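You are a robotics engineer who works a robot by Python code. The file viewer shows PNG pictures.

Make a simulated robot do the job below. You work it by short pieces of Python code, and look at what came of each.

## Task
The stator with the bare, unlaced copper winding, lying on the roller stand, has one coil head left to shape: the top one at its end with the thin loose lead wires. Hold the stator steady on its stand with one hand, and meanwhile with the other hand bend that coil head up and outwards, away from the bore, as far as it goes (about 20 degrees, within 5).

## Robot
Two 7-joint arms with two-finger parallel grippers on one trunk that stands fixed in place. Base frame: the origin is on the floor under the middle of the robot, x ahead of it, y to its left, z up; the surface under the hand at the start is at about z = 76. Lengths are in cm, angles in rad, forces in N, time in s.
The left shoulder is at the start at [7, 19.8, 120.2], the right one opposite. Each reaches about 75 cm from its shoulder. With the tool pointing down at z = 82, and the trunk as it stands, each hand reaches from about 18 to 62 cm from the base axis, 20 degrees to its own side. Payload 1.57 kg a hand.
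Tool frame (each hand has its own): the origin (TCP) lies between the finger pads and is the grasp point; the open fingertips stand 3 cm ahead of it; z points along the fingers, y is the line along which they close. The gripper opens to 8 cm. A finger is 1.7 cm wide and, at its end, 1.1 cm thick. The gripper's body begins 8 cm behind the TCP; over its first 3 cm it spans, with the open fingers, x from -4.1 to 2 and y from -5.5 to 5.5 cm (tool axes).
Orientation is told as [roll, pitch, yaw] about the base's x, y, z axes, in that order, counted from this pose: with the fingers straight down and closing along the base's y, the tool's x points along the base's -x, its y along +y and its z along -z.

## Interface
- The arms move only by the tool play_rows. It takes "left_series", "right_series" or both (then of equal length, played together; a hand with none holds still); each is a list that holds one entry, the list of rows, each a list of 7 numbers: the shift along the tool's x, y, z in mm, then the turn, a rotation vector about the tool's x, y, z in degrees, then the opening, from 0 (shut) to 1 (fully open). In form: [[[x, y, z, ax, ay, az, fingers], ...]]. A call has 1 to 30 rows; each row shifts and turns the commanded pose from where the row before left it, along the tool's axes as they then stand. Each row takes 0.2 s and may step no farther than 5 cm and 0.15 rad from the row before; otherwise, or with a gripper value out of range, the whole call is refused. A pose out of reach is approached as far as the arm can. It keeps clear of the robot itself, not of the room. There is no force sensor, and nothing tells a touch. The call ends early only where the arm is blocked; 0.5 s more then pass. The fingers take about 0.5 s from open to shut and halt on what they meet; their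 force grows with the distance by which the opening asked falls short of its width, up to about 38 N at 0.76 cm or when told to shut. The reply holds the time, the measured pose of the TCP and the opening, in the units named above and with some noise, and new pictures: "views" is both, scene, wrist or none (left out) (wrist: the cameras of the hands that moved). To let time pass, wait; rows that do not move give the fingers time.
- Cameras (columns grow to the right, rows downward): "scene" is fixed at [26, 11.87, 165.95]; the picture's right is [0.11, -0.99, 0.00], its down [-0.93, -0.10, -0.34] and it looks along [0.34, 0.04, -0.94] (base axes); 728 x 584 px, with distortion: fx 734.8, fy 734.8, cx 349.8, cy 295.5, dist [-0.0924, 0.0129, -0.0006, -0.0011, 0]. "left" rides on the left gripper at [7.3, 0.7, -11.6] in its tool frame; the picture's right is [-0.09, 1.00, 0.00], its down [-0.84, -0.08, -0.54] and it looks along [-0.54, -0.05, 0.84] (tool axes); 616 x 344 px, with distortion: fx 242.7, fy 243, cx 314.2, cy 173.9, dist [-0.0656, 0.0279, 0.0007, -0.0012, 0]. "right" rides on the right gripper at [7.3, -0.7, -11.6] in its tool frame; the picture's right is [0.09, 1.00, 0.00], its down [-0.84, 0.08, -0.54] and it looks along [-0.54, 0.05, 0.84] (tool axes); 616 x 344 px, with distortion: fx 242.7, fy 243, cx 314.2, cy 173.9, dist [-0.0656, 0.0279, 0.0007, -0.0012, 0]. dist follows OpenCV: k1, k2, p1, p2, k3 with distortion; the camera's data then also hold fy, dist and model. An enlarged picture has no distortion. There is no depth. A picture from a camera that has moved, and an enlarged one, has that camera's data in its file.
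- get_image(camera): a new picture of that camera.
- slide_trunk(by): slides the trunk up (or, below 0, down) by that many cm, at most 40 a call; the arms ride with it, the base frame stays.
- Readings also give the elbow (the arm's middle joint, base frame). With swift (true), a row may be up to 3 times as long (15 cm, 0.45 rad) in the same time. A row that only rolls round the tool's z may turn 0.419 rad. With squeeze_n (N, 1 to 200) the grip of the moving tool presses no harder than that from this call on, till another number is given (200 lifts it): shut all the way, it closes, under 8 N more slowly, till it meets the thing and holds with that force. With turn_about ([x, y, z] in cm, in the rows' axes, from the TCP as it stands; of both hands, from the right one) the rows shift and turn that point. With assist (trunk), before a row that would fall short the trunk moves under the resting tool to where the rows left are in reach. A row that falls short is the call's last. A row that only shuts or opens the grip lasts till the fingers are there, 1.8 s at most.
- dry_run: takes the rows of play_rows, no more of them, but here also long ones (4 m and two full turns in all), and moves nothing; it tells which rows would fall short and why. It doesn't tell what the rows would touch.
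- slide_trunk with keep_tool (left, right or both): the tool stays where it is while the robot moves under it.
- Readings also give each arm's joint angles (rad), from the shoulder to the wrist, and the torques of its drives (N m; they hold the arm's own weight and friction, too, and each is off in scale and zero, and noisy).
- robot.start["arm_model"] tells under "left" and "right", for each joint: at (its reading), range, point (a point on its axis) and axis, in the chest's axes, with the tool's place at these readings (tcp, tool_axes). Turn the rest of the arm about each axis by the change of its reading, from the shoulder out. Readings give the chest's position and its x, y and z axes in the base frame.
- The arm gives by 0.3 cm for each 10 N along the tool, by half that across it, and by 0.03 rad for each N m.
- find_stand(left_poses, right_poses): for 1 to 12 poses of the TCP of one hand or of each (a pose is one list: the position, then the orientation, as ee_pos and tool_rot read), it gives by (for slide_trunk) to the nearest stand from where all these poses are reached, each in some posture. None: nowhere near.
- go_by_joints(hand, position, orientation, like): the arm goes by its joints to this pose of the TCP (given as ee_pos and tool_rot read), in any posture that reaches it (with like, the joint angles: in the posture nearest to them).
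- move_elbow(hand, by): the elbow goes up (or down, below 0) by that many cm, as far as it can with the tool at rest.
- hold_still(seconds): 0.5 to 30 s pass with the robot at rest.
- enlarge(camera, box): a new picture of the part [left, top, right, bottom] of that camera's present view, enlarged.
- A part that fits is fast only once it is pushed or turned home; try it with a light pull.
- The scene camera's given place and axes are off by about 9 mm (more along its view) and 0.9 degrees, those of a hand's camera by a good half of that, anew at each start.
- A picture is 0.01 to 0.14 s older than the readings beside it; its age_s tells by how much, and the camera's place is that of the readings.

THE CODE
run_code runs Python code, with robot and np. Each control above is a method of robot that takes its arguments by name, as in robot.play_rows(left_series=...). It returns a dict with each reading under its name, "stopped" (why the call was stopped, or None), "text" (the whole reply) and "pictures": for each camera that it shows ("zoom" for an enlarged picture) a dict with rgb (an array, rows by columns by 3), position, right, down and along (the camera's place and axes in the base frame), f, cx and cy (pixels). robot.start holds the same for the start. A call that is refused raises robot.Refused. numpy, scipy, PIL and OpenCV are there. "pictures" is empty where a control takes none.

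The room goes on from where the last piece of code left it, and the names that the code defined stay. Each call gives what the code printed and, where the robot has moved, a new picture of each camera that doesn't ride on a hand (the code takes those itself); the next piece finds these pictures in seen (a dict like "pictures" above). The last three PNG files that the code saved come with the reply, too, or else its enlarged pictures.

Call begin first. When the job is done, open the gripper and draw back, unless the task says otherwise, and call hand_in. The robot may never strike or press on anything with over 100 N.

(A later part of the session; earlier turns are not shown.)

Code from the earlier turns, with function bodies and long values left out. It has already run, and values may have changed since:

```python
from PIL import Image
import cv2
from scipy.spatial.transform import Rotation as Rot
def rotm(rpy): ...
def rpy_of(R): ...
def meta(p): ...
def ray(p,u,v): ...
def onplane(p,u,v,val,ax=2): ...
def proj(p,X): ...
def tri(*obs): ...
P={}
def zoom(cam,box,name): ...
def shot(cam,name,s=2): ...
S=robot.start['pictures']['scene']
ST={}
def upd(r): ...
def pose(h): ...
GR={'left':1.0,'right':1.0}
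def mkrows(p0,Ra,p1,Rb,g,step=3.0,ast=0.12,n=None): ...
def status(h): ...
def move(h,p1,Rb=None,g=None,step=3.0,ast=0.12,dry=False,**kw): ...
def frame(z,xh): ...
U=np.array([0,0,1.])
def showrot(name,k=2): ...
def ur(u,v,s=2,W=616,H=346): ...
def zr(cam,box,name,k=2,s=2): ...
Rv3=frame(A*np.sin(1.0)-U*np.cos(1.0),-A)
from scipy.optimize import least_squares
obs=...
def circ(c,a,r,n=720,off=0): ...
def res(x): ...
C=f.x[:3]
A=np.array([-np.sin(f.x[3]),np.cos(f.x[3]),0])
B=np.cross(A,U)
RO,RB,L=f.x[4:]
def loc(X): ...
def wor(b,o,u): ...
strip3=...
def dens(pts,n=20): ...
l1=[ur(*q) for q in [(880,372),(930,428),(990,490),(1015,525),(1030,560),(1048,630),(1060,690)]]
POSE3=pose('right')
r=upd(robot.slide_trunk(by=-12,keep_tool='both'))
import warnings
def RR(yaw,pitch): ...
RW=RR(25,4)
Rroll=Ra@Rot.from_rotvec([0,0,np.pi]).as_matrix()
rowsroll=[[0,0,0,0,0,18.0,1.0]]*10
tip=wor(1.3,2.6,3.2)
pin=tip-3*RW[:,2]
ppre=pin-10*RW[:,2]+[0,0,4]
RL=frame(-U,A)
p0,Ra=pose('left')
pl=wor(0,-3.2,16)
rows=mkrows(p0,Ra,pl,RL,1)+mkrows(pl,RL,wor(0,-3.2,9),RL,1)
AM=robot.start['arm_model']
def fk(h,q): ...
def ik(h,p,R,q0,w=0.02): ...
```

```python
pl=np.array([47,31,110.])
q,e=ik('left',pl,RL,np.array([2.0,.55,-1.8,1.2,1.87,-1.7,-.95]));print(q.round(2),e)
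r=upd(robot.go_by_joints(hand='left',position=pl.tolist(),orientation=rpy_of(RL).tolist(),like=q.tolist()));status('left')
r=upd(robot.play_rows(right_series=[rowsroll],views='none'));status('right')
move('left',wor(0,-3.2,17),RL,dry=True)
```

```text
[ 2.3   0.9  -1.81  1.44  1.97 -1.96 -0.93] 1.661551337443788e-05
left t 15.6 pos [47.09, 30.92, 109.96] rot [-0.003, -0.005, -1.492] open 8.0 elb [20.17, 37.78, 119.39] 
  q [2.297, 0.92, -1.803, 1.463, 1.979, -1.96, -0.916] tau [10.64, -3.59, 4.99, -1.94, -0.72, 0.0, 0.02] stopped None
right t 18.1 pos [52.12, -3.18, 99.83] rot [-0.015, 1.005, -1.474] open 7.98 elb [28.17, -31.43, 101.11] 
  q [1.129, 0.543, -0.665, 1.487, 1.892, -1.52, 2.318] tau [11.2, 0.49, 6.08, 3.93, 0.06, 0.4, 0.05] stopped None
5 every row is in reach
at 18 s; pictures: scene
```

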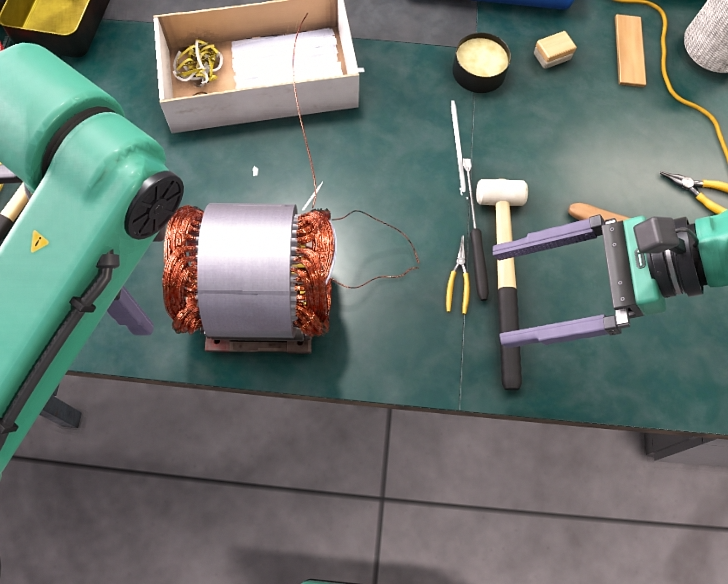

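```python
zoom('scene',[260,190,380,350],'s1')
shot('left','l1')
move('left',wor(0,-3.2,15),RL)
move('right',ppre,RW,g=0.0)
shot('left','l2');shot('right','r4')
def overlay(name,curves,s=2,k=0,out=None):
    p=P[name];im=cv2.resize(p['rgb'],None,fx=s,fy=s,interpolation=cv2.INTER_CUBIC)
    for X,col in curves:
        for u,v in proj(p,X): cv2.circle(im,(int((u+.5)*s),int((v+.5)*s)),1 if len(X)>3 else 4,col,-1)
    Image.fromarray(np.rot90(im,k)).save((out or name)+'.png')
core=[(circ(C,A,RO,120),(0,255,0)),(circ(C,A,RO,120,L),(0,255,0))]
STRIP=np.array([wor(*x) for x in [(4.73,3.63,4.27),(3.29,4.09,4.8),(1.46,4.35,5.13),(-.14,4.28,5.02),(-1.48,3.99,4.74),(-2.65,3.58,4.37)]])
for n in ['l1','l2','r4']: overlay(n,core+[(dens(STRIP,5),(0,255,255))])
```

```text
left t 19.6 pos [56.62, 24.54, 101.67] rot [-0.002, 0.004, -1.489] open 8.0 elb [27.32, 30.97, 117.44] 
  q [2.023, 0.562, -1.831, 1.096, 1.909, -1.733, -0.979] tau [14.16, -1.31, 4.19, -1.88, -0.89, 0.1, 0.03] stopped None
right t 21.3 pos [53.86, 6.74, 94.87] rot [0.02, 1.496, -1.904] open 0.0 elb [22.43, -29.82, 90.83] 
  q [0.639, 0.478, -0.716, 1.829, 1.543, -0.602, 2.47] tau [9.26, 0.36, 5.7, 5.67, -0.15, 0.64, 0.08] stopped None
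at 21 s; pictures: scene, l1.png, l2.png, r4.png
```

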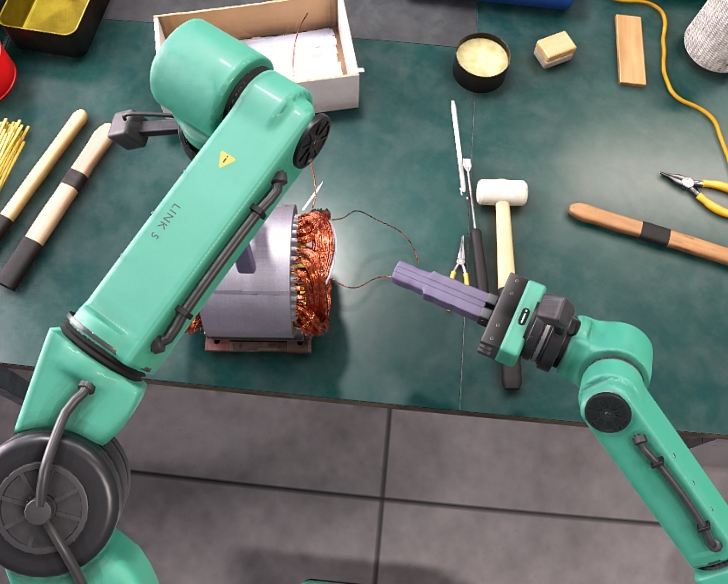

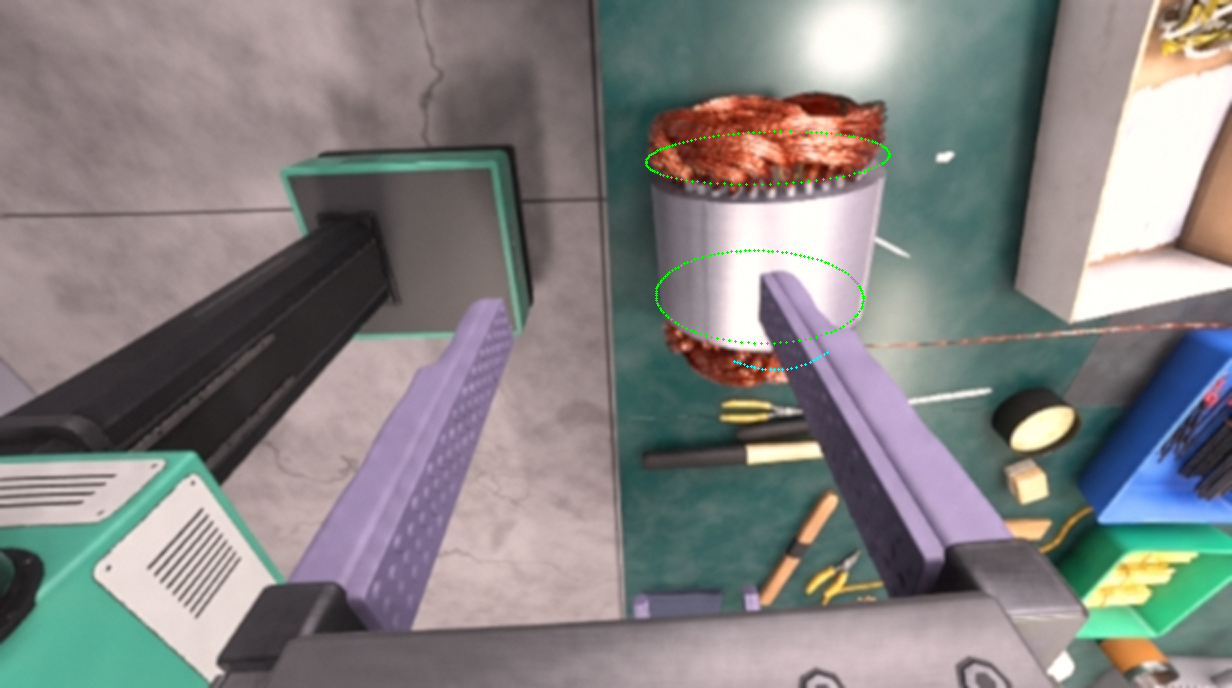

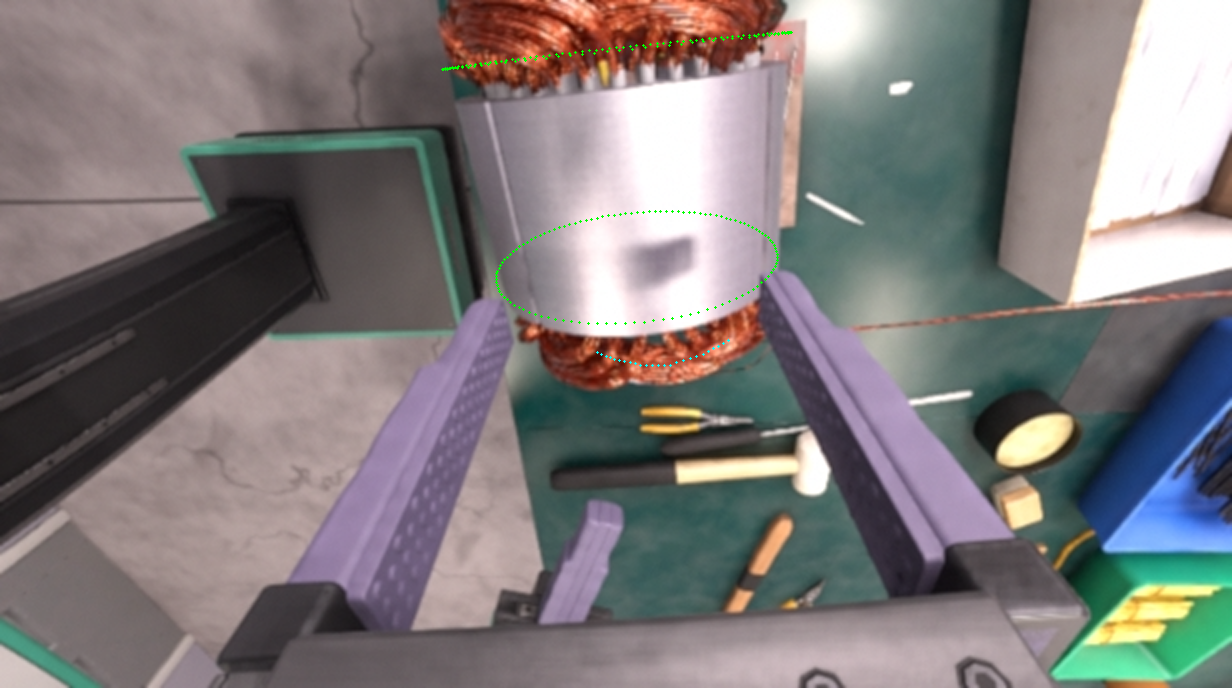

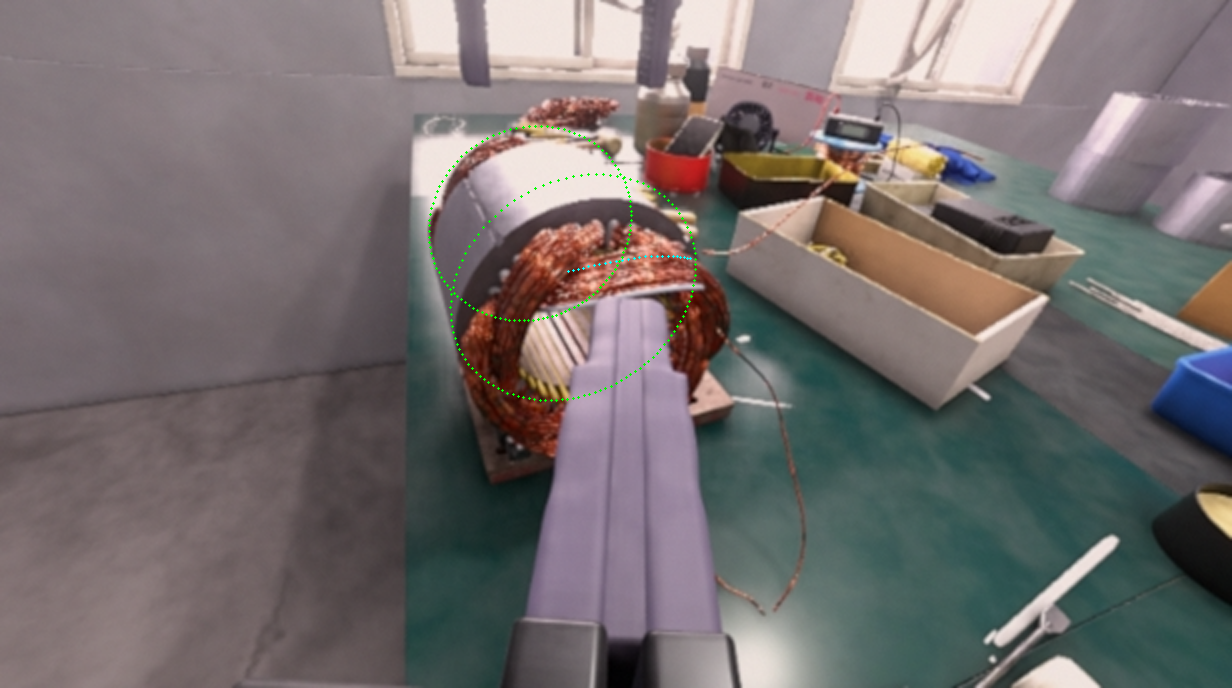

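```python
zr('right',[205,55,385,185],'r4z',k=0)
zr('left',[215,20,415,205],'l2z',k=0)
zr('left',[240,140,400,280],'l2zz',k=0)
PO={'r4z':pose('right'),'l2z':pose('left')}
for n in ['r4z','l2z','l2zz']: print(meta(P[n]))
```

```text
{'position': array([ 49.26,  -3.34, 102.9 ]), 'right': array([ 0.9357, -0.3396,  0.0946]), 'down': array([-0.135 , -0.5928, -0.794 ]), 'along': array([ 0.3257,  0.7302, -0.6006]), 'f': 632.6, 'cx': 359.2, 'cy': 317.4, 'age_s': 0.025}
{'position': array([ 56.57,  31.83, 113.26]), 'right': array([ 0.9999, -0.011 ,  0.0035]), 'down': array([-0.0111, -0.8409,  0.541 ]), 'along': array([-0.003 , -0.541 , -0.8409]), 'f': 441.9, 'cx': 305.8, 'cy': 289.2, 'age_s': 0.03}
{'position': array([ 56.57,  31.83, 113.26]), 'right': array([ 0.9999, -0.011 ,  0.0035]), 'down': array([-0.0111, -0.8409,  0.541 ]), 'along': array([-0.003 , -0.541 , -0.8409]), 'f': 591.6, 'cx': 292.9, 'cy': 83.3, 'age_s': 0.03}
at 21 s; pictures: r4z.png, l2z.png, l2zz.png
```

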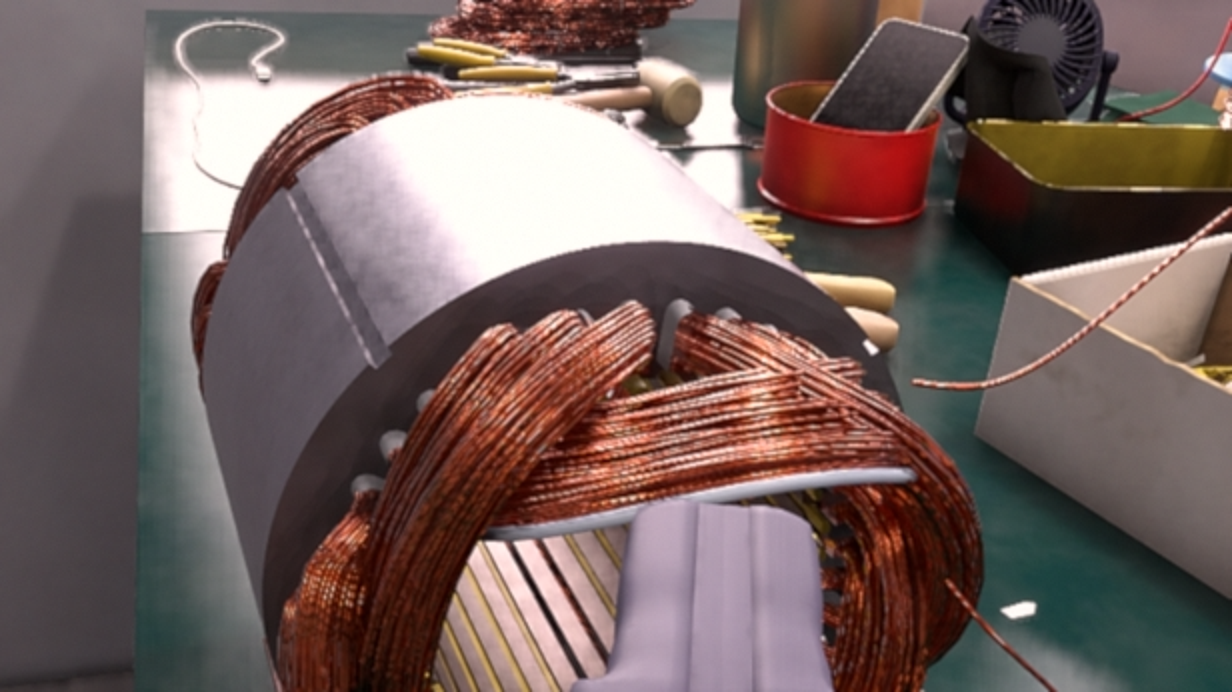

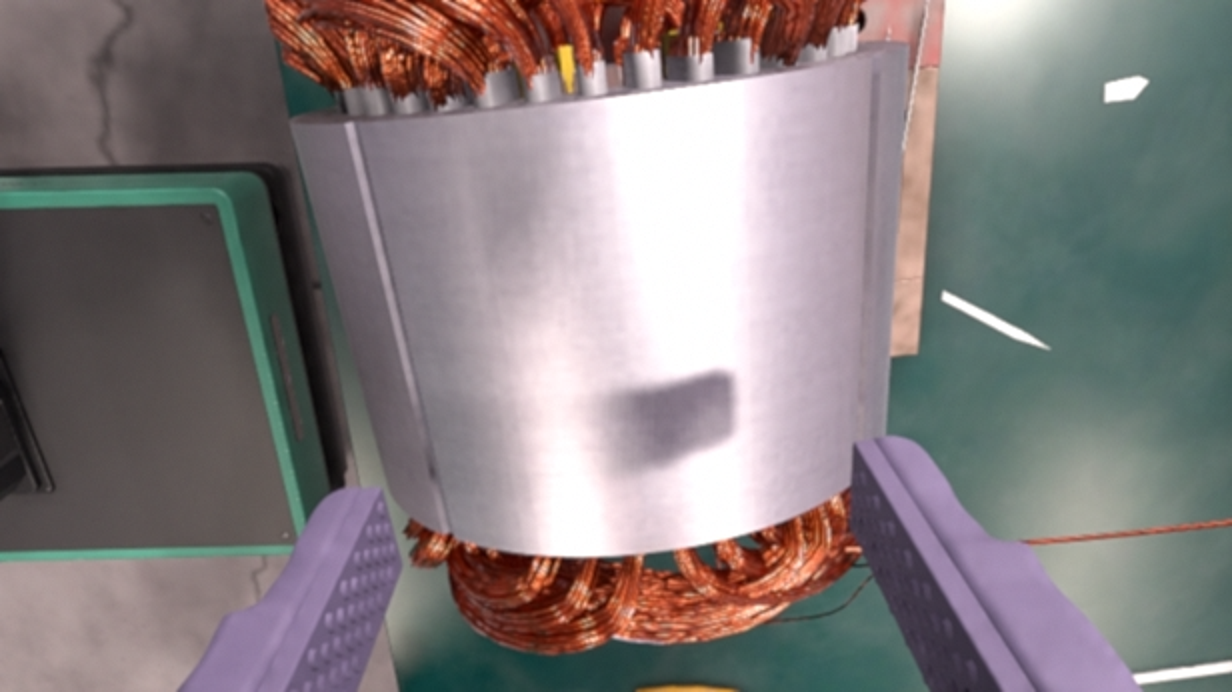

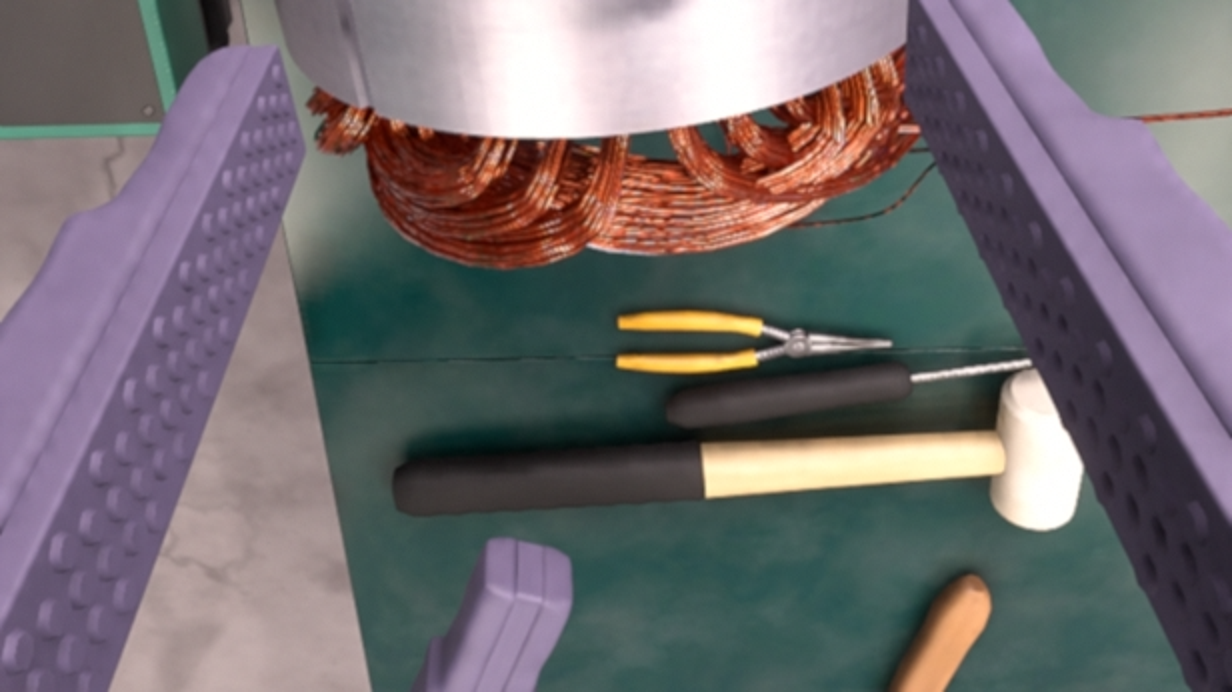

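```python
P['S']=S
h2=lambda u,v:((u+.5)/2-.5,(v+.5)/2-.5)
def camof(n): return {'s':'scene','S':'scene','l':'left','r':'right'}[n[0]]
def corr(n,d):
    p=dict(P[n]);M=np.stack([p['right'],p['down'],p['along']],1).astype(float)
    u_,s_,vt=np.linalg.svd(M);M=u_@vt
    p['position']=np.array(p['position'])+M@d[:3];M=M@Rot.from_rotvec(d[3:]).as_matrix()
    p['right'],p['down'],p['along']=M.T;return p
pts={'chip':[('S',(255,171)),('r1z',ur(1072,529)),('r2z',ur(1142,681)),('r3z',ur(1116,644)),('r4z',h2(1019,609)),('l2z',h2(1125,89)),('l1',h2(945,157))],
'sl0':[('s0',(302,73)),('l2z',h2(944,296)),('r1z',ur(978,635))],
'sl1':[('S',(323,180)),('l2z',h2(1050,349)),('r4',h2(792,406)),('r1',h2(358,73)),('r2',h2(340,66)),('r3',h2(278,21)),('l1',h2(910,256))],
'pl':[('S',(462,236)),('l2zz',h2(891,343))],
'ham':[('S',(508,288)),('l2zz',h2(703,470)),('l1',h2(746,455))],
'g0':[('s0',(254,372)),('r0',(289,170)),('r1z',ur(470,122)),('r4z',h2(383,358)),('l2z',h2(443,533))],
'g1':[('r0',(462,172)),('r1z',ur(500,65)),('r4z',h2(292,184)),('l2z',h2(356,123)),('S',(202,292))],
'se':[('s0',(398,110)),('r1z',ur(797,250)),('r4z',h2(913,476))],
'ld1':[('s0',(408,108)),('r1z',ur(835,350)),('r4z',h2(948,581)),('r3z',ur(880,372))],
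'ld3':[('s0',(338,66)),('r4z',h2(913,383))]}
pr,Rr=PO['r4z'];plf,Rl=PO['l2z']
known=[('l2zz',h2(528,570),pr+3*Rr[:,2]),('S',(396,273),pr+3*Rr[:,2]),
 ('r4',h2(477,85),plf+Rl@[0,-4.5,3]),('r4',h2(650,87),plf+Rl@[0,4.5,3]),
 ('l2z',h2(381,489),plf+Rl@[.6,-4,3]),('l2z',h2(856,445),plf+Rl@[.6,4,3]),
 ('r3z',ur(360,268),POSE3[0]+POSE3[1]@[.6,4,3]),('r3z',ur(843,310),POSE3[0]+POSE3[1]@[.6,-4,3]),('r4z',h2(724,503),pr+Rr@[.6,0,3])]
obs['out']=obs['out'][:5]+[('r4z',[h2(*q) for q in [(265,570),(290,470),(340,400),(440,312),(520,268),(640,242),(740,254),(820,292),(880,355)]]),('l2z',[h2(*q) for q in [(400,510),(500,550),(580,556),(680,548),(780,523),(840,492)]])]
obs['outfar']=obs['outfar'][:2]+[('r4z',[h2(*q) for q in [(228,265),(330,150),(400,112),(480,96),(550,98)]]),('l2z',[h2(*q) for q in [(400,120),(500,109),(620,96),(740,79),(840,59)]])]
names=list(pts);X0=[tri(*[(P[n],*q) for n,q in pts[k]])[0] for k in names]
def pj(p,X):
    if p.get('dist') is not None: return proj(p,X)
    X=np.atleast_2d(X)-p['position'];z=X@p['along'];return np.stack([p['cx']+p['f']*(X@p['right'])/z,p['cy']+p['f']*(X@p['down'])/z],1)
def res2(x,verbose=False):
    D=dict(scene=x[7:13],left=x[13:19],right=x[19:25]);PP={n:corr(n,D[camof(n)]) for n in P}
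    c=x[:3];a=np.array([-np.sin(x[3]),np.cos(x[3]),0]);out=[]
    def sig(n,X): return P[n]['f']*np.hypot(0.07/np.linalg.norm(X-P[n]['position']),0.0008 if camof(n)=='scene' else 0.003)
    for k,(r,off) in dict(out=(x[4],0),bore=(x[5],0),borefar=(x[5],x[6]),outfar=(x[4],x[6])).items():
        for n,ps in obs[k]:
            uv=pj(PP[n],circ(c,a,r,1000,off));o=[]
            for q in ps:
                d=np.linalg.norm(uv-q,axis=1);i=min(d.argmin(),998);t=uv[i+1]-uv[i];t/=np.linalg.norm(t)
                e=np.array(q)-uv[i];o.append((e[0]*t[1]-e[1]*t[0])/sig(n,c)*.7)
            out+=o
            if verbose: print(k,n,np.round(o,1))
    for i,k in enumerate(names):
        X=x[25+3*i:28+3*i];o=[]
        for n,q in pts[k]: o+=list((pj(PP[n],X)[0]-q)/sig(n,X))
        out+=o
        if verbose: print(k,X.round(2),np.round(o,1))
    for n,q,X in known:
        o=list((pj(PP[n],X)[0]-q)/sig(n,X)*.5);out+=o
        if verbose: print('known',n,np.round(o,1))
    out+=list(x[7:10]/.7)+list(x[10:13]/.012)+list(x[13:16]/.35)+list(x[16:19]/.007)+list(x[19:22]/.35)+list(x[22:25]/.007)
    return np.array(out)
x0=np.r_[C,.08,RO,RB,L,np.zeros(18),np.ravel(X0)]
f2=least_squares(res2,x0,loss='soft_l1',x_scale=np.r_[[1,1,1,.02,1,1,1],[1,1,1,.02,.02,.02]*3,np.ones(30)],max_nfev=40)
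res2(f2.x,True);print(f2.x[:7].round(3));print(f2.x[7:25].reshape(3,6).round(3))
```

```text
out r1z [-0.3 -0.9 -0.5 -0.4  0.4  0.5  0.2]
out r2z [0.2 0.6 0.6 0.2 0.2 1. ]
out r3zz [ 0.2  0.5  0.2  0.1 -0.3  0.1  0.5  0.5]
out r0 [ 0.5 -0.1 -0.9  1.9  3.4]
out s0 [-0.6 -0.4 -0.5 -0.6]
out r4z [ 0.4 -0.1  0.6  0.7  0.3  0.1  0.3  0.2 -0.2]
out l2z [ 0.  -0.2 -0.2 -0.1  0.3  0.3]
bore r3z [ 0.4  0.2 -0.3 -0.3  0.1 -0.1  0.2 -0.2 -0.3 -0.4]
borefar r3z [ 0.9  0.1  0.4  0.1 -0.1 -0.1 -0.2]
outfar r0 [-0.5 -2.1 -2.5 -0.2 -0.1]
outfar r1z [ 0.1 -0.2 -0.4 -0.6 -0.2]
outfar r4z [-0.4 -0.3 -0.7 -0.7 -1. ]
outfar l2z [-1.9 -2.7 -3.1 -1.9  0.9]
chip [75.77 29.92 75.57] [-0.1 -0.1 -0.2 -0.2 -0.1  0.1 -0.2  0.3 -0.6  0.7  0.2 -0.6 -0.4  0.9]
sl0 [70.38 22.42 75.62] [ 0.1 -0.3 -0.2 -0.1  0.1 -0.1]
sl1 [75.27 20.24 75.58] [-0.3  0.2 -0.6 -1.1  1.2  0.3  0.   0.1 -2.9 -0.8  0.8  0.7  0.   1.5]
pl [68.6   0.44 75.89] [ 0.1 -0.3 -0.4 -0.2]
ham [61.32 -5.86 76.61] [-0.2  0.6  0.6 -0.3  0.4  1.1]
g0 [52.17 20.47 92.2 ] [ 0.3  0.8  0.6 -0.5 -0.7 -0.7 -0.2 -0.8  1.6  0.3]
g1 [51.31 30.22 92.17] [ 0.2 -1.3 -0.5  0.   0.1 -0.   0.4  1.3 -2.8 -0.1]
se [62.18 17.37 90.34] [ 0.2 -0.4  0.4 -0.9 -0.2 -0.6]
ld1 [63.57 17.3  87.56] [ 0.   0.1  0.3 -0.8 -0.1 -0.4 -0.3  0.3]
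ld3 [62.99 19.35 91.31] [-0.   0.1  0.1 -0. ]
known l2zz [-0.8  0.2]
known S [-1.  -1.1]
known r4 [ 1.2 -0.3]
known r4 [ 0.  -0.2]
known l2z [1.  0.1]
known l2z [-2.   0.7]
known r3z [-1.4  1.4]
known r3z [1.2 1.8]
known r4z [ 0.1 -0.2]
[5.7032e+01 2.0833e+01 8.6313e+01 8.5000e-02 7.7290e+00 4.8580e+00
 9.6310e+00]
[[ 8.33e-01  1.68e-01 -5.91e-01 -2.00e-03 -1.00e-03  6.00e-03]
 [ 1.15e-01 -1.09e-01  1.83e-01  2.00e-02 -3.00e-03  1.00e-03]
 [ 3.29e-01 -8.04e-01  1.07e+00 -2.00e-03 -1.50e-02 -2.00e-03]]
at 21 s; pictures: none, as the robot has not moved
```

```python
xx=f2.x;D=dict(scene=xx[7:13],left=xx[13:19],right=xx[19:25])
def cp(n): return corr(n,D[camof(n)])
C=xx[:3].copy();A=np.array([-np.sin(xx[3]),np.cos(xx[3]),0]);B=np.cross(A,U);RO,RB,L=xx[4:7]
ST0=[]
for q in [(401,115),(414,150),(420,200),(416,250),(405,295),(390,335)]:
    a_,b_=cp('s0'),cp('r3zz')
    best=min(((sum(tri((a_,*q),(b_,*w))[1]),tuple(w)) for w in dens(strip3)))
    X=tri((a_,*q),(b_,*best[1]))[0];ST0.append(X);print(X.round(2),loc(X))
STRIP=np.array(ST0)
def overlay(name,curves,s=2,k=0,out=None):
    p=cp(name);im=cv2.resize(p['rgb'],None,fx=s,fy=s,interpolation=cv2.INTER_CUBIC)
    for X,col in curves:
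        for u,v in proj(p,X): cv2.circle(im,(int((u+.5)*s),int((v+.5)*s)),1 if len(X)>3 else 4,col,-1)
    Image.fromarray(np.rot90(im,k)).save((out or name)+'.png')
core=[(circ(C,A,RO,120),(0,255,0)),(circ(C,A,RO,120,L),(0,255,0)),(dens(STRIP,5),(0,0,255))]
RL=frame(-U,A)
move('left',wor(0,-3.0,6.9+3+1.5),RL,g=0.875,step=1.5)
shot('left','l3');zoom('right',[205,40,385,170],'r5z')
overlay('l3',core);overlay('r5z',core)
```

```text
[61.95 17.27 90.35] [4.6  3.97 4.04]
[60.56 16.69 90.87] [3.17 4.43 4.55]
[58.73 16.29 91.25] [1.3  4.67 4.94]
[57.09 16.23 91.14] [-0.33  4.59  4.83]
[55.71 16.42 90.84] [-1.7   4.28  4.52]
[54.51 16.76 90.43] [-2.86  3.85  4.12]
left t 22.3 pos [56.78, 23.77, 97.85] rot [0.002, 0.002, -1.482] open 7.01 elb [27.49, 31.51, 116.05] 
  q [1.958, 0.593, -1.84, 1.183, 1.876, -1.649, -0.923] tau [14.49, -1.07, 4.86, -1.71, -0.78, 0.03, 0.05] stopped None
at 22 s; pictures: scene, l3.png, r5z.png
```

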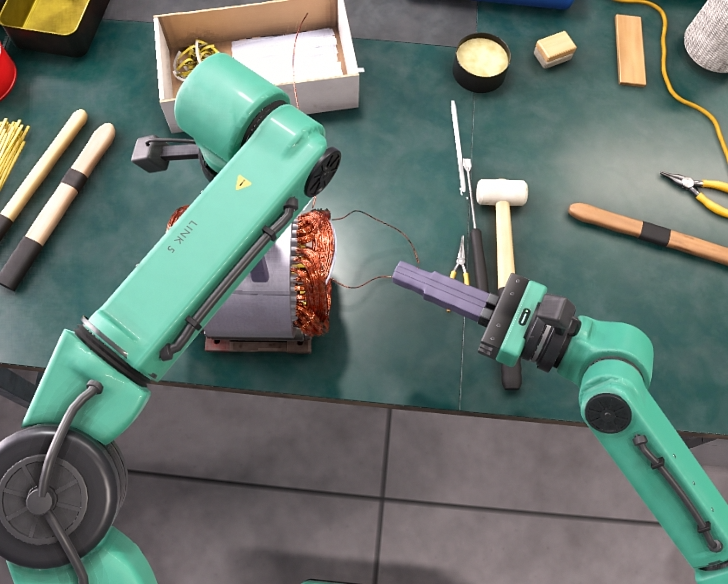

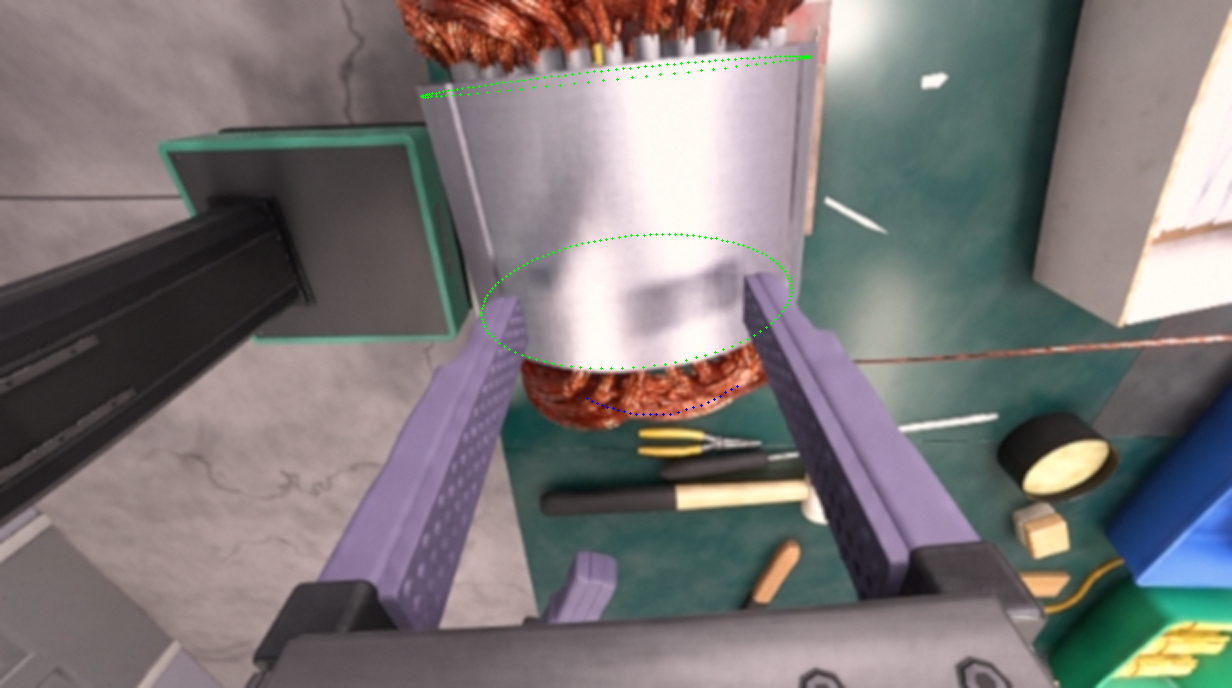

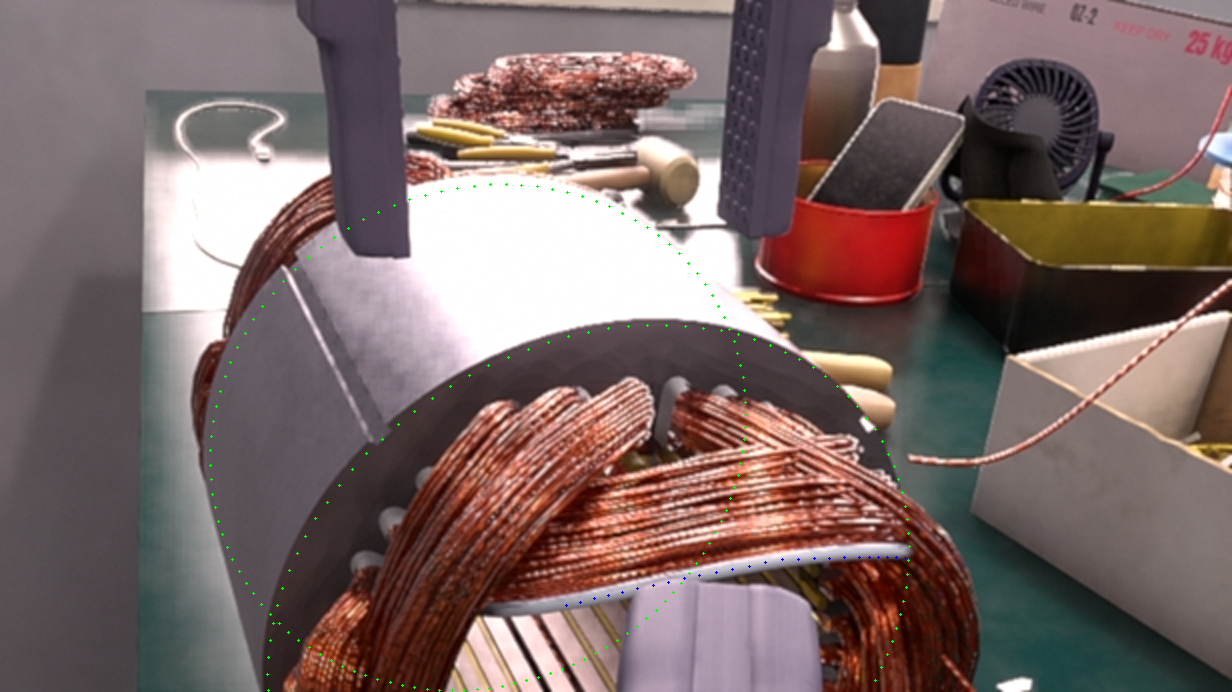

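```python
CMD={}
def jac(h):
    p,R,pts_,ax=fk(h,ST[h+'_joint angles']);return np.array([np.cross(ax[i],(p+2*R[:,2]-pts_[i])/100) for i in range(7)])
T0={}
def force(h):
    return np.linalg.lstsq(jac(h),np.array(ST[h+'_joint torques'])-T0[h],rcond=None)[0].round(1)
def step(h,d,n=1,g=None,**kw):
    p,R=CMD[h];g=GR[h] if g is None else g;GR[h]=g
    d=np.array(d,float);rows=[[*map(float,R.T@d*10/n),0,0,0,g]]*n
    r=upd(robot.play_rows(**{h+'_series':[rows]},views='none',**kw));CMD[h]=(p+d,R)
    m,Rm=pose(h)
    print(h,'cmd',CMD[h][0].round(2),'lag',(CMD[h][0]-m).round(2),'rot',Rot.from_matrix(Rm@R.T).as_rotvec().round(3),'open',ST[h+'_opening'],'F',force(h),ST['stopped'])
    return CMD[h][0]-m
CMD['left']=pose('left');T0['left']=np.array(ST['left_joint torques'])
for i in range(8):
    lag=step('left',[0,0,-.4 if i<3 else -.25])
    if lag[2]<-.4 or force('left')[2]<-15: break
zoom('right',[205,40,385,170],'r6z');overlay('r6z',core)
```

```text
left cmd [56.78 23.77 97.45] lag [ 0.02  0.03 -0.03] rot [0. 0. 0.] open 7.01 F [ 0.5  0.  -0.6] None
left cmd [56.78 23.77 97.05] lag [-0.01  0.08 -0.  ] rot [0. 0. 0.] open 7.01 F [ 0.6  0.1 -1.3] None
left cmd [56.78 23.77 96.65] lag [ 0.09 -0.06  0.08] rot [0. 0. 0.] open 7.01 F [ 2.3 -0.5 -2.2] None
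left cmd [56.78 23.77 96.4 ] lag [0.06 0.04 0.02] rot [0. 0. 0.] open 7.01 F [ 1.6 -1.  -2.3] None
left cmd [56.78 23.77 96.15] lag [-0.13 -0.04 -0.34] rot [-0.    -0.006 -0.   ] open 7.04 F [-1.2 -0.5 -4.5] None
left cmd [56.78 23.77 95.9 ] lag [-0.12 -0.04 -0.56] rot [-0.    -0.011 -0.   ] open 7.04 F [-0.8 -1.2 -9.2] None
at 26 s; pictures: scene, r6z.png
```

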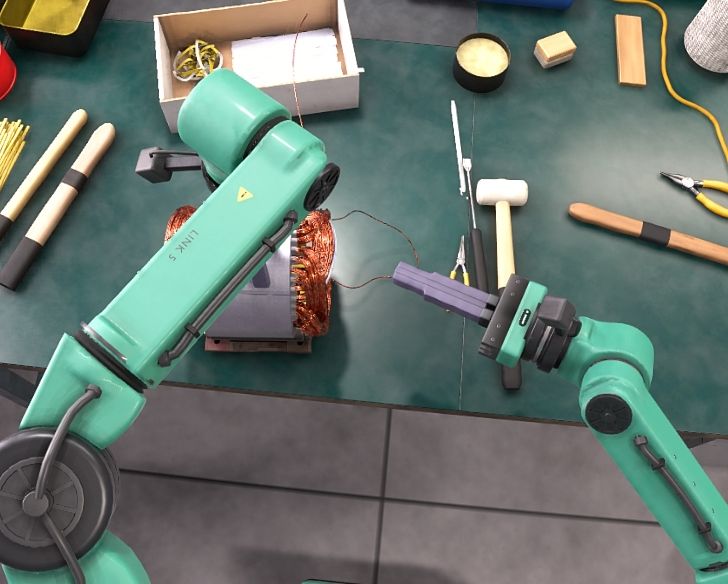

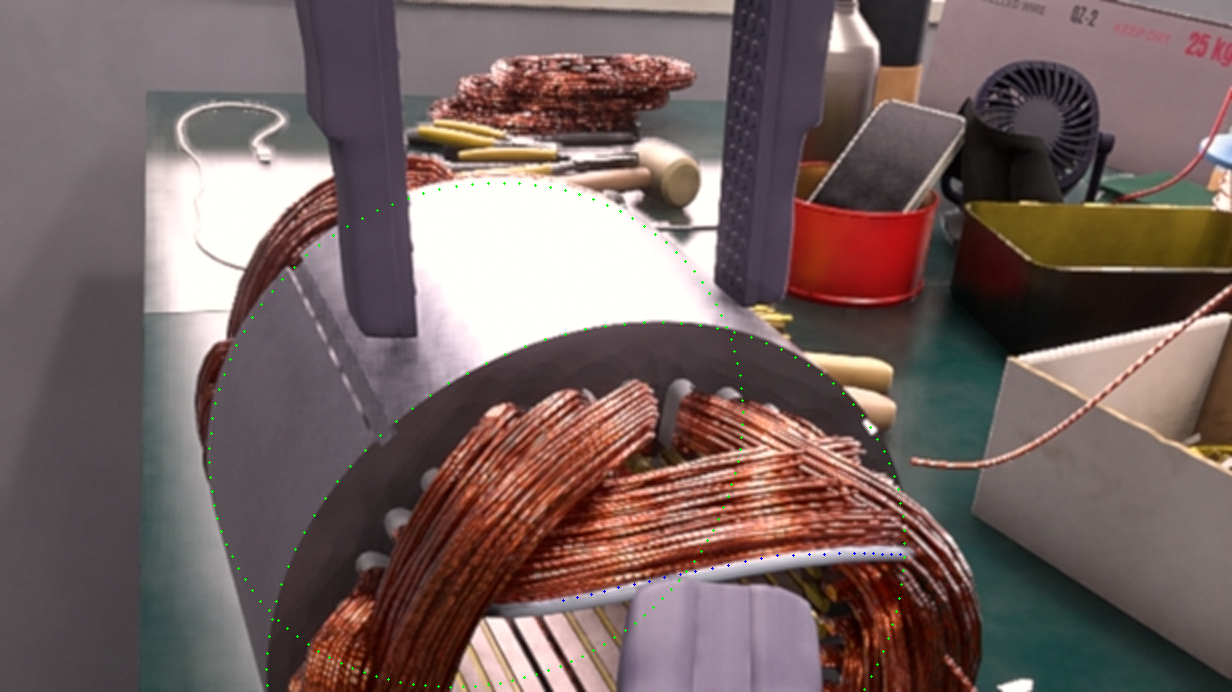

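```python
step('left',[0.25,0,-.1])
step('left',[0.0,0,-.3])
step('left',[0,0,0],n=5,g=0.6,squeeze_n=12)
step('left',[0,0,0],n=3)
zoom('right',[205,40,385,170],'r7z');overlay('r7z',core)
shot('left','l4');overlay('l4',core)
```

```text
left cmd [57.03 23.77 95.8 ] lag [ 0.34 -0.06 -0.48] rot [ 0.002 -0.008 -0.   ] open 7.04 F [  2.6  -1.2 -11. ] None
left cmd [57.03 23.77 95.5 ] lag [ 0.34 -0.05 -0.78] rot [ 0.002 -0.008 -0.   ] open 7.04 F [  0.1  -1.3 -14.9] None
left cmd [57.03 23.77 95.5 ] lag [ 0.34 -0.05 -0.79] rot [ 0.002 -0.008 -0.   ] open 6.99 F [  1.3  -1.6 -17.5] None
left cmd [57.03 23.77 95.5 ] lag [ 0.34 -0.05 -0.79] rot [ 0.002 -0.008 -0.   ] open 6.99 F [  1.2  -1.5 -17.5] None
at 34 s; pictures: scene, r7z.png, l4.png
```

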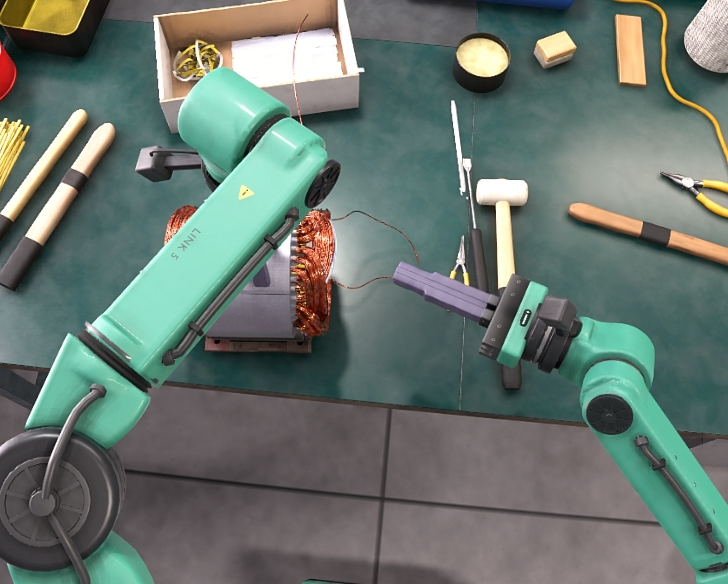

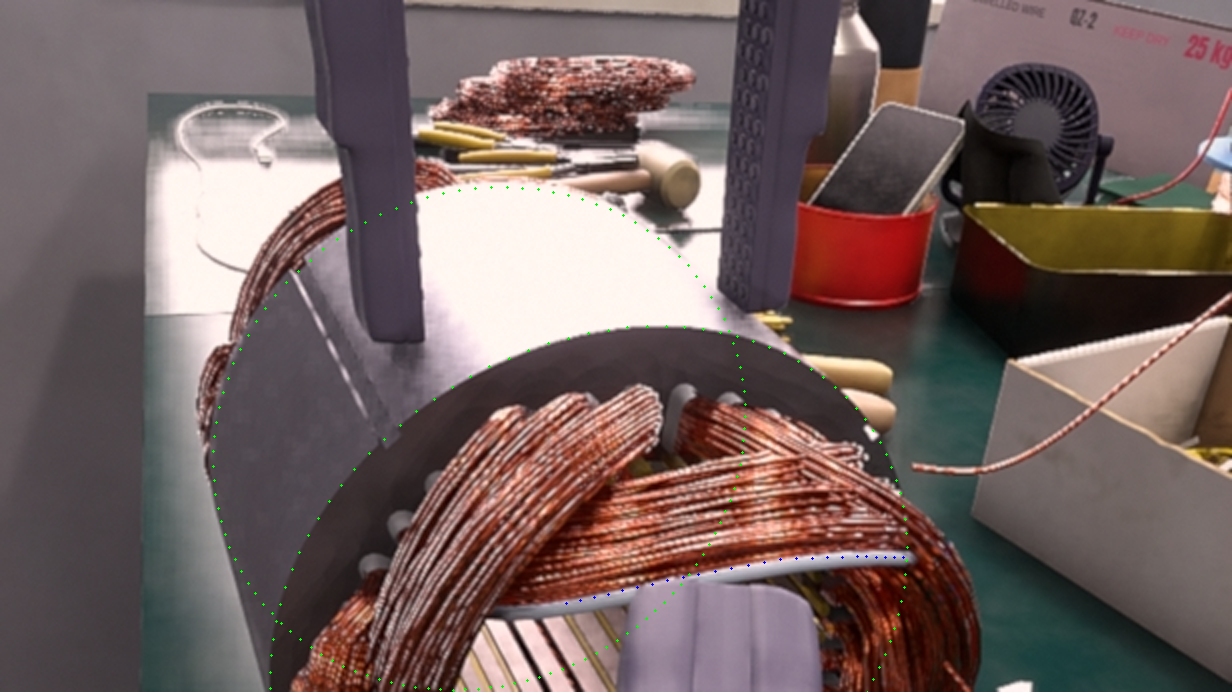

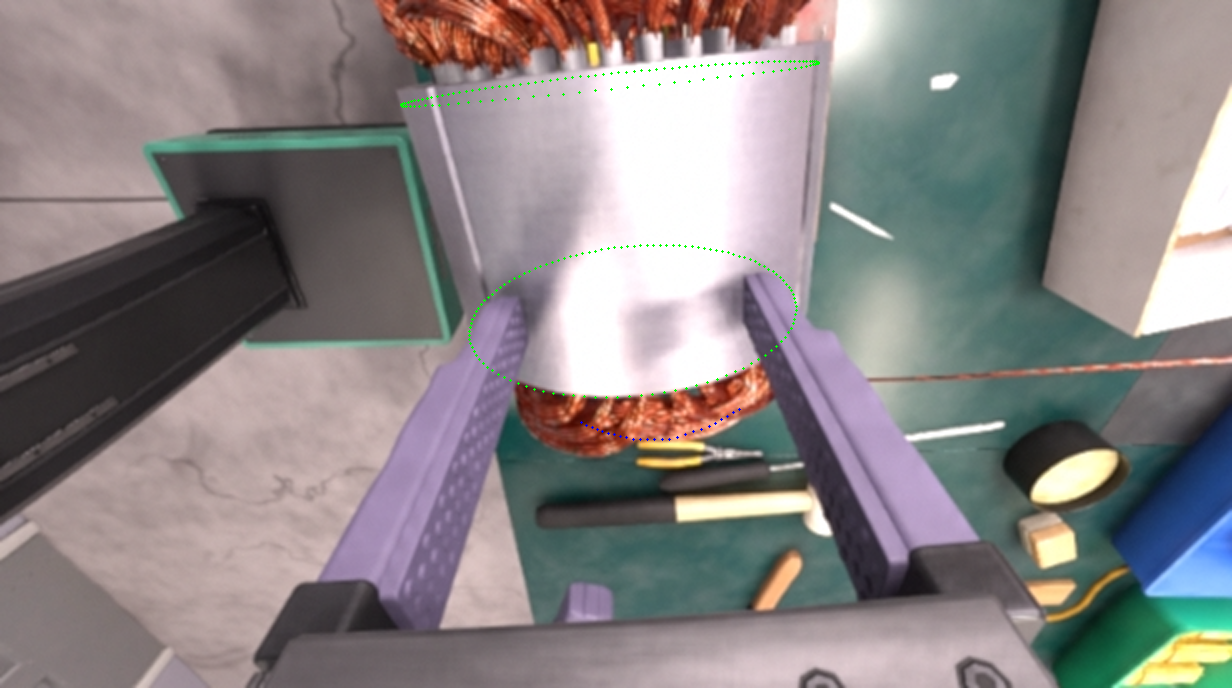

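```python
RW=RR(25,3)
tip=wor(1.5,2.7,2.7);pin=tip-3*RW[:,2]
move('right',pin-5*RW[:,2],RW,g=0.0,step=1.5)
shot('right','r8');zoom('right',[215,30,415,190],'r8z');overlay('r8z',core)
zoom('left',[250,170,400,260],'l8z');overlay('l8z',core)
status('left')
```

```text
right t 38.8 pos [56.15, 10.95, 89.26] rot [0.05, 1.519, -1.873] open 0.0 elb [23.52, -24.43, 89.72] 
  q [0.646, 0.258, -0.728, 1.508, 1.66, -0.6, 2.147] tau [10.0, -1.87, 4.5, 6.38, 0.05, 0.39, 0.08] stopped None
left t 38.8 pos [56.72, 23.82, 96.33] rot [0.008, 0.001, -1.482] open 6.84 elb [27.89, 31.44, 115.73] 
  q [1.944, 0.593, -1.876, 1.189, 1.885, -1.599, -0.929] tau [5.55, -2.0, 1.23, -0.59, 0.48, 0.0, 0.03] stopped None
at 41 s; pictures: scene, r8.png, r8z.png, l8z.png
```

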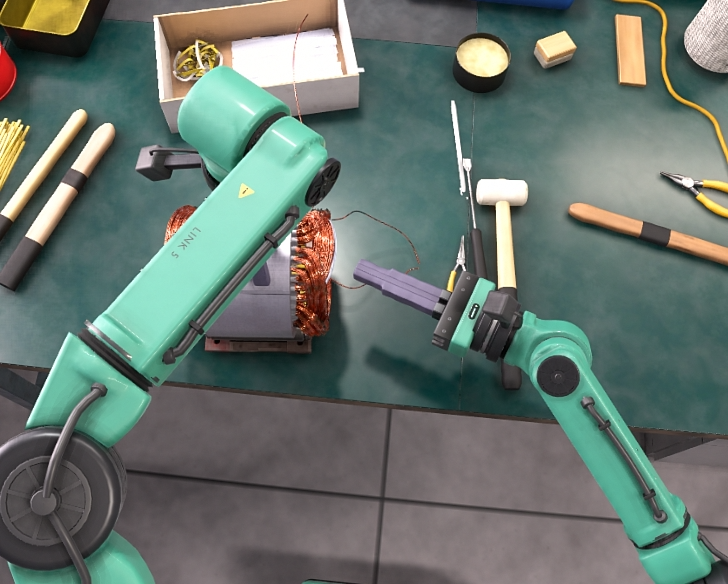

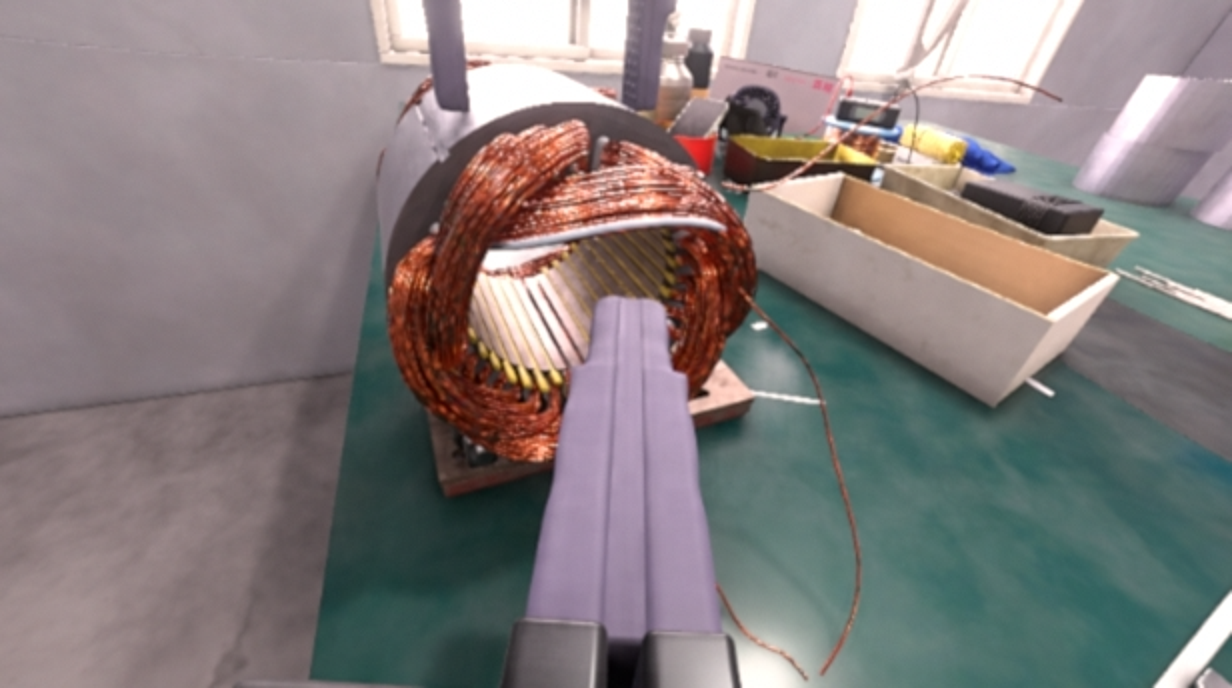

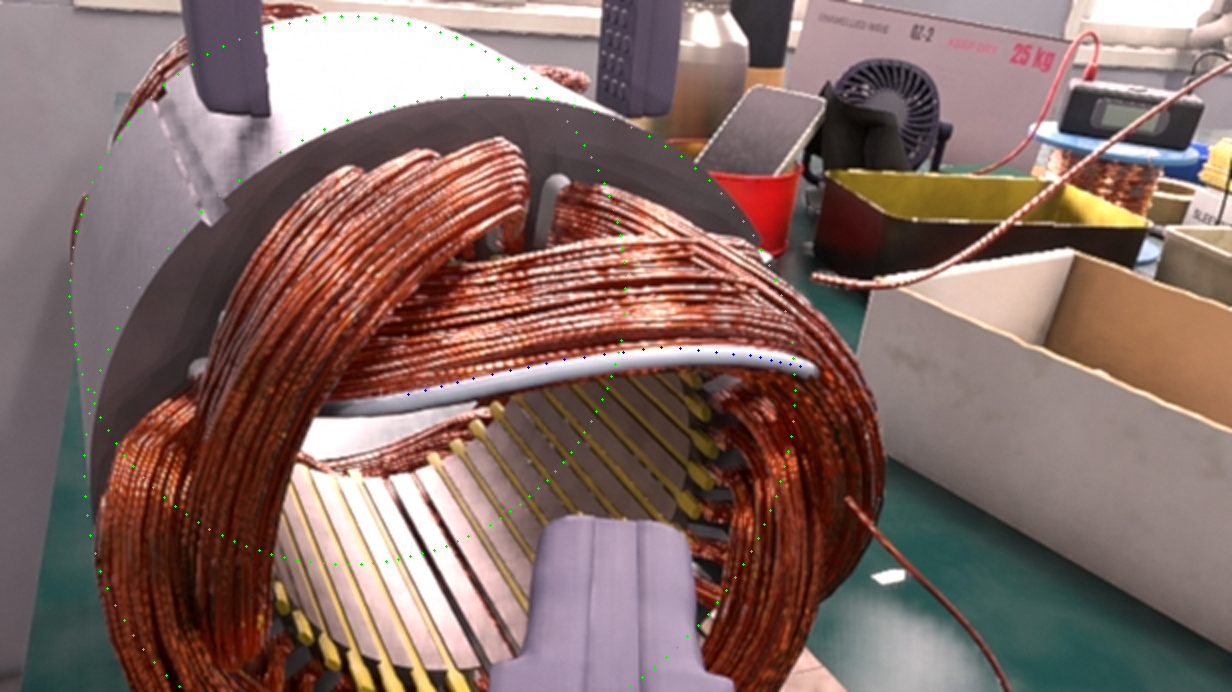

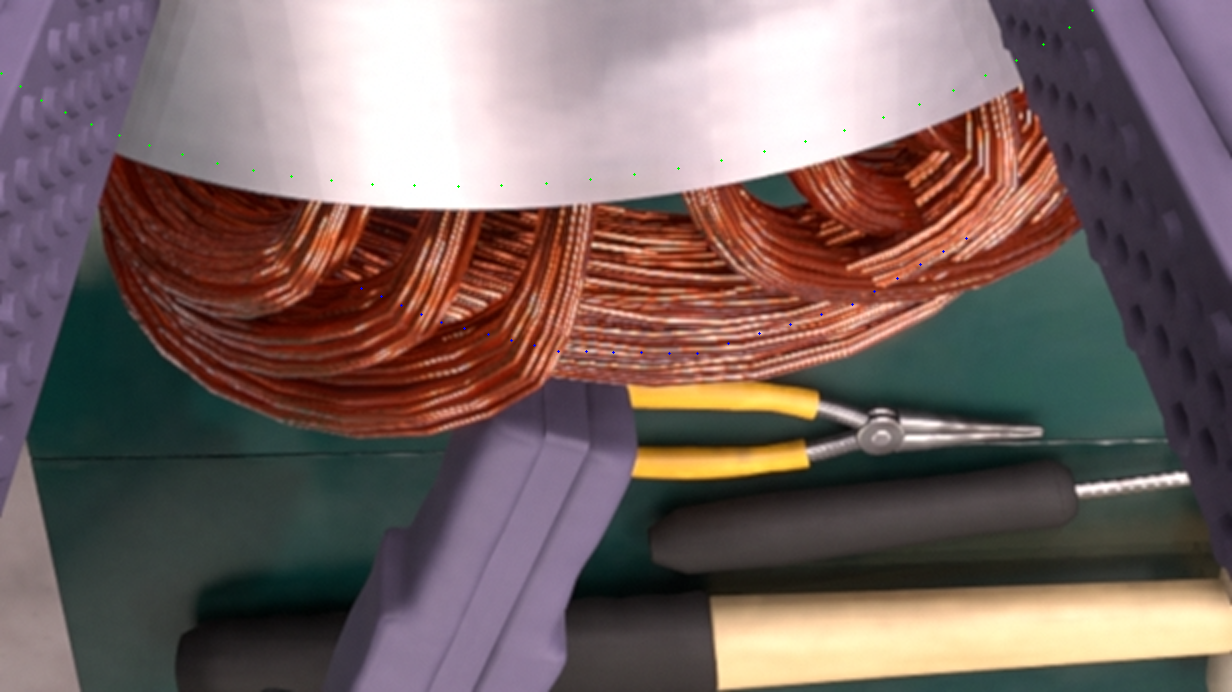

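```python
CMD['right']=pose('right');T0['right']=np.array(ST['right_joint torques'])
d=pin-CMD['right'][0]
step('right',d*.6,n=3);step('right',d*.4,n=3)
T0['right']=np.array(ST['right_joint torques'])
pr,Rr=pose('right');print('tip',loc(pr+3*Rr[:,2]));status('left')
zoom('right',[200,20,440,200],'r9z');overlay('r9z',core)
zoom('scene',[260,190,380,350],'s9')
```

```text
right cmd [57.1  13.65 89.21] lag [0.12 0.   0.01] rot [ 0.001 -0.001  0.001] open 0.0 F [-0.9  0.2  0.4] None
right cmd [57.73 15.46 89.17] lag [ 0.09  0.07 -0.11] rot [ 0.001 -0.     0.   ] open 0.0 F [-0.8  1.5  0.2] None
tip [1.41 2.76 2.81]
left t 44.6 pos [56.72, 23.82, 96.33] rot [0.006, -0.002, -1.482] open 6.83 elb [27.89, 31.44, 115.73] 
  q [1.944, 0.593, -1.876, 1.189, 1.885, -1.599, -0.927] tau [5.42, -1.52, 0.97, -0.43, 0.36, 0.06, 0.0] stopped None
at 46 s; pictures: scene, r9z.png, s9.png
```

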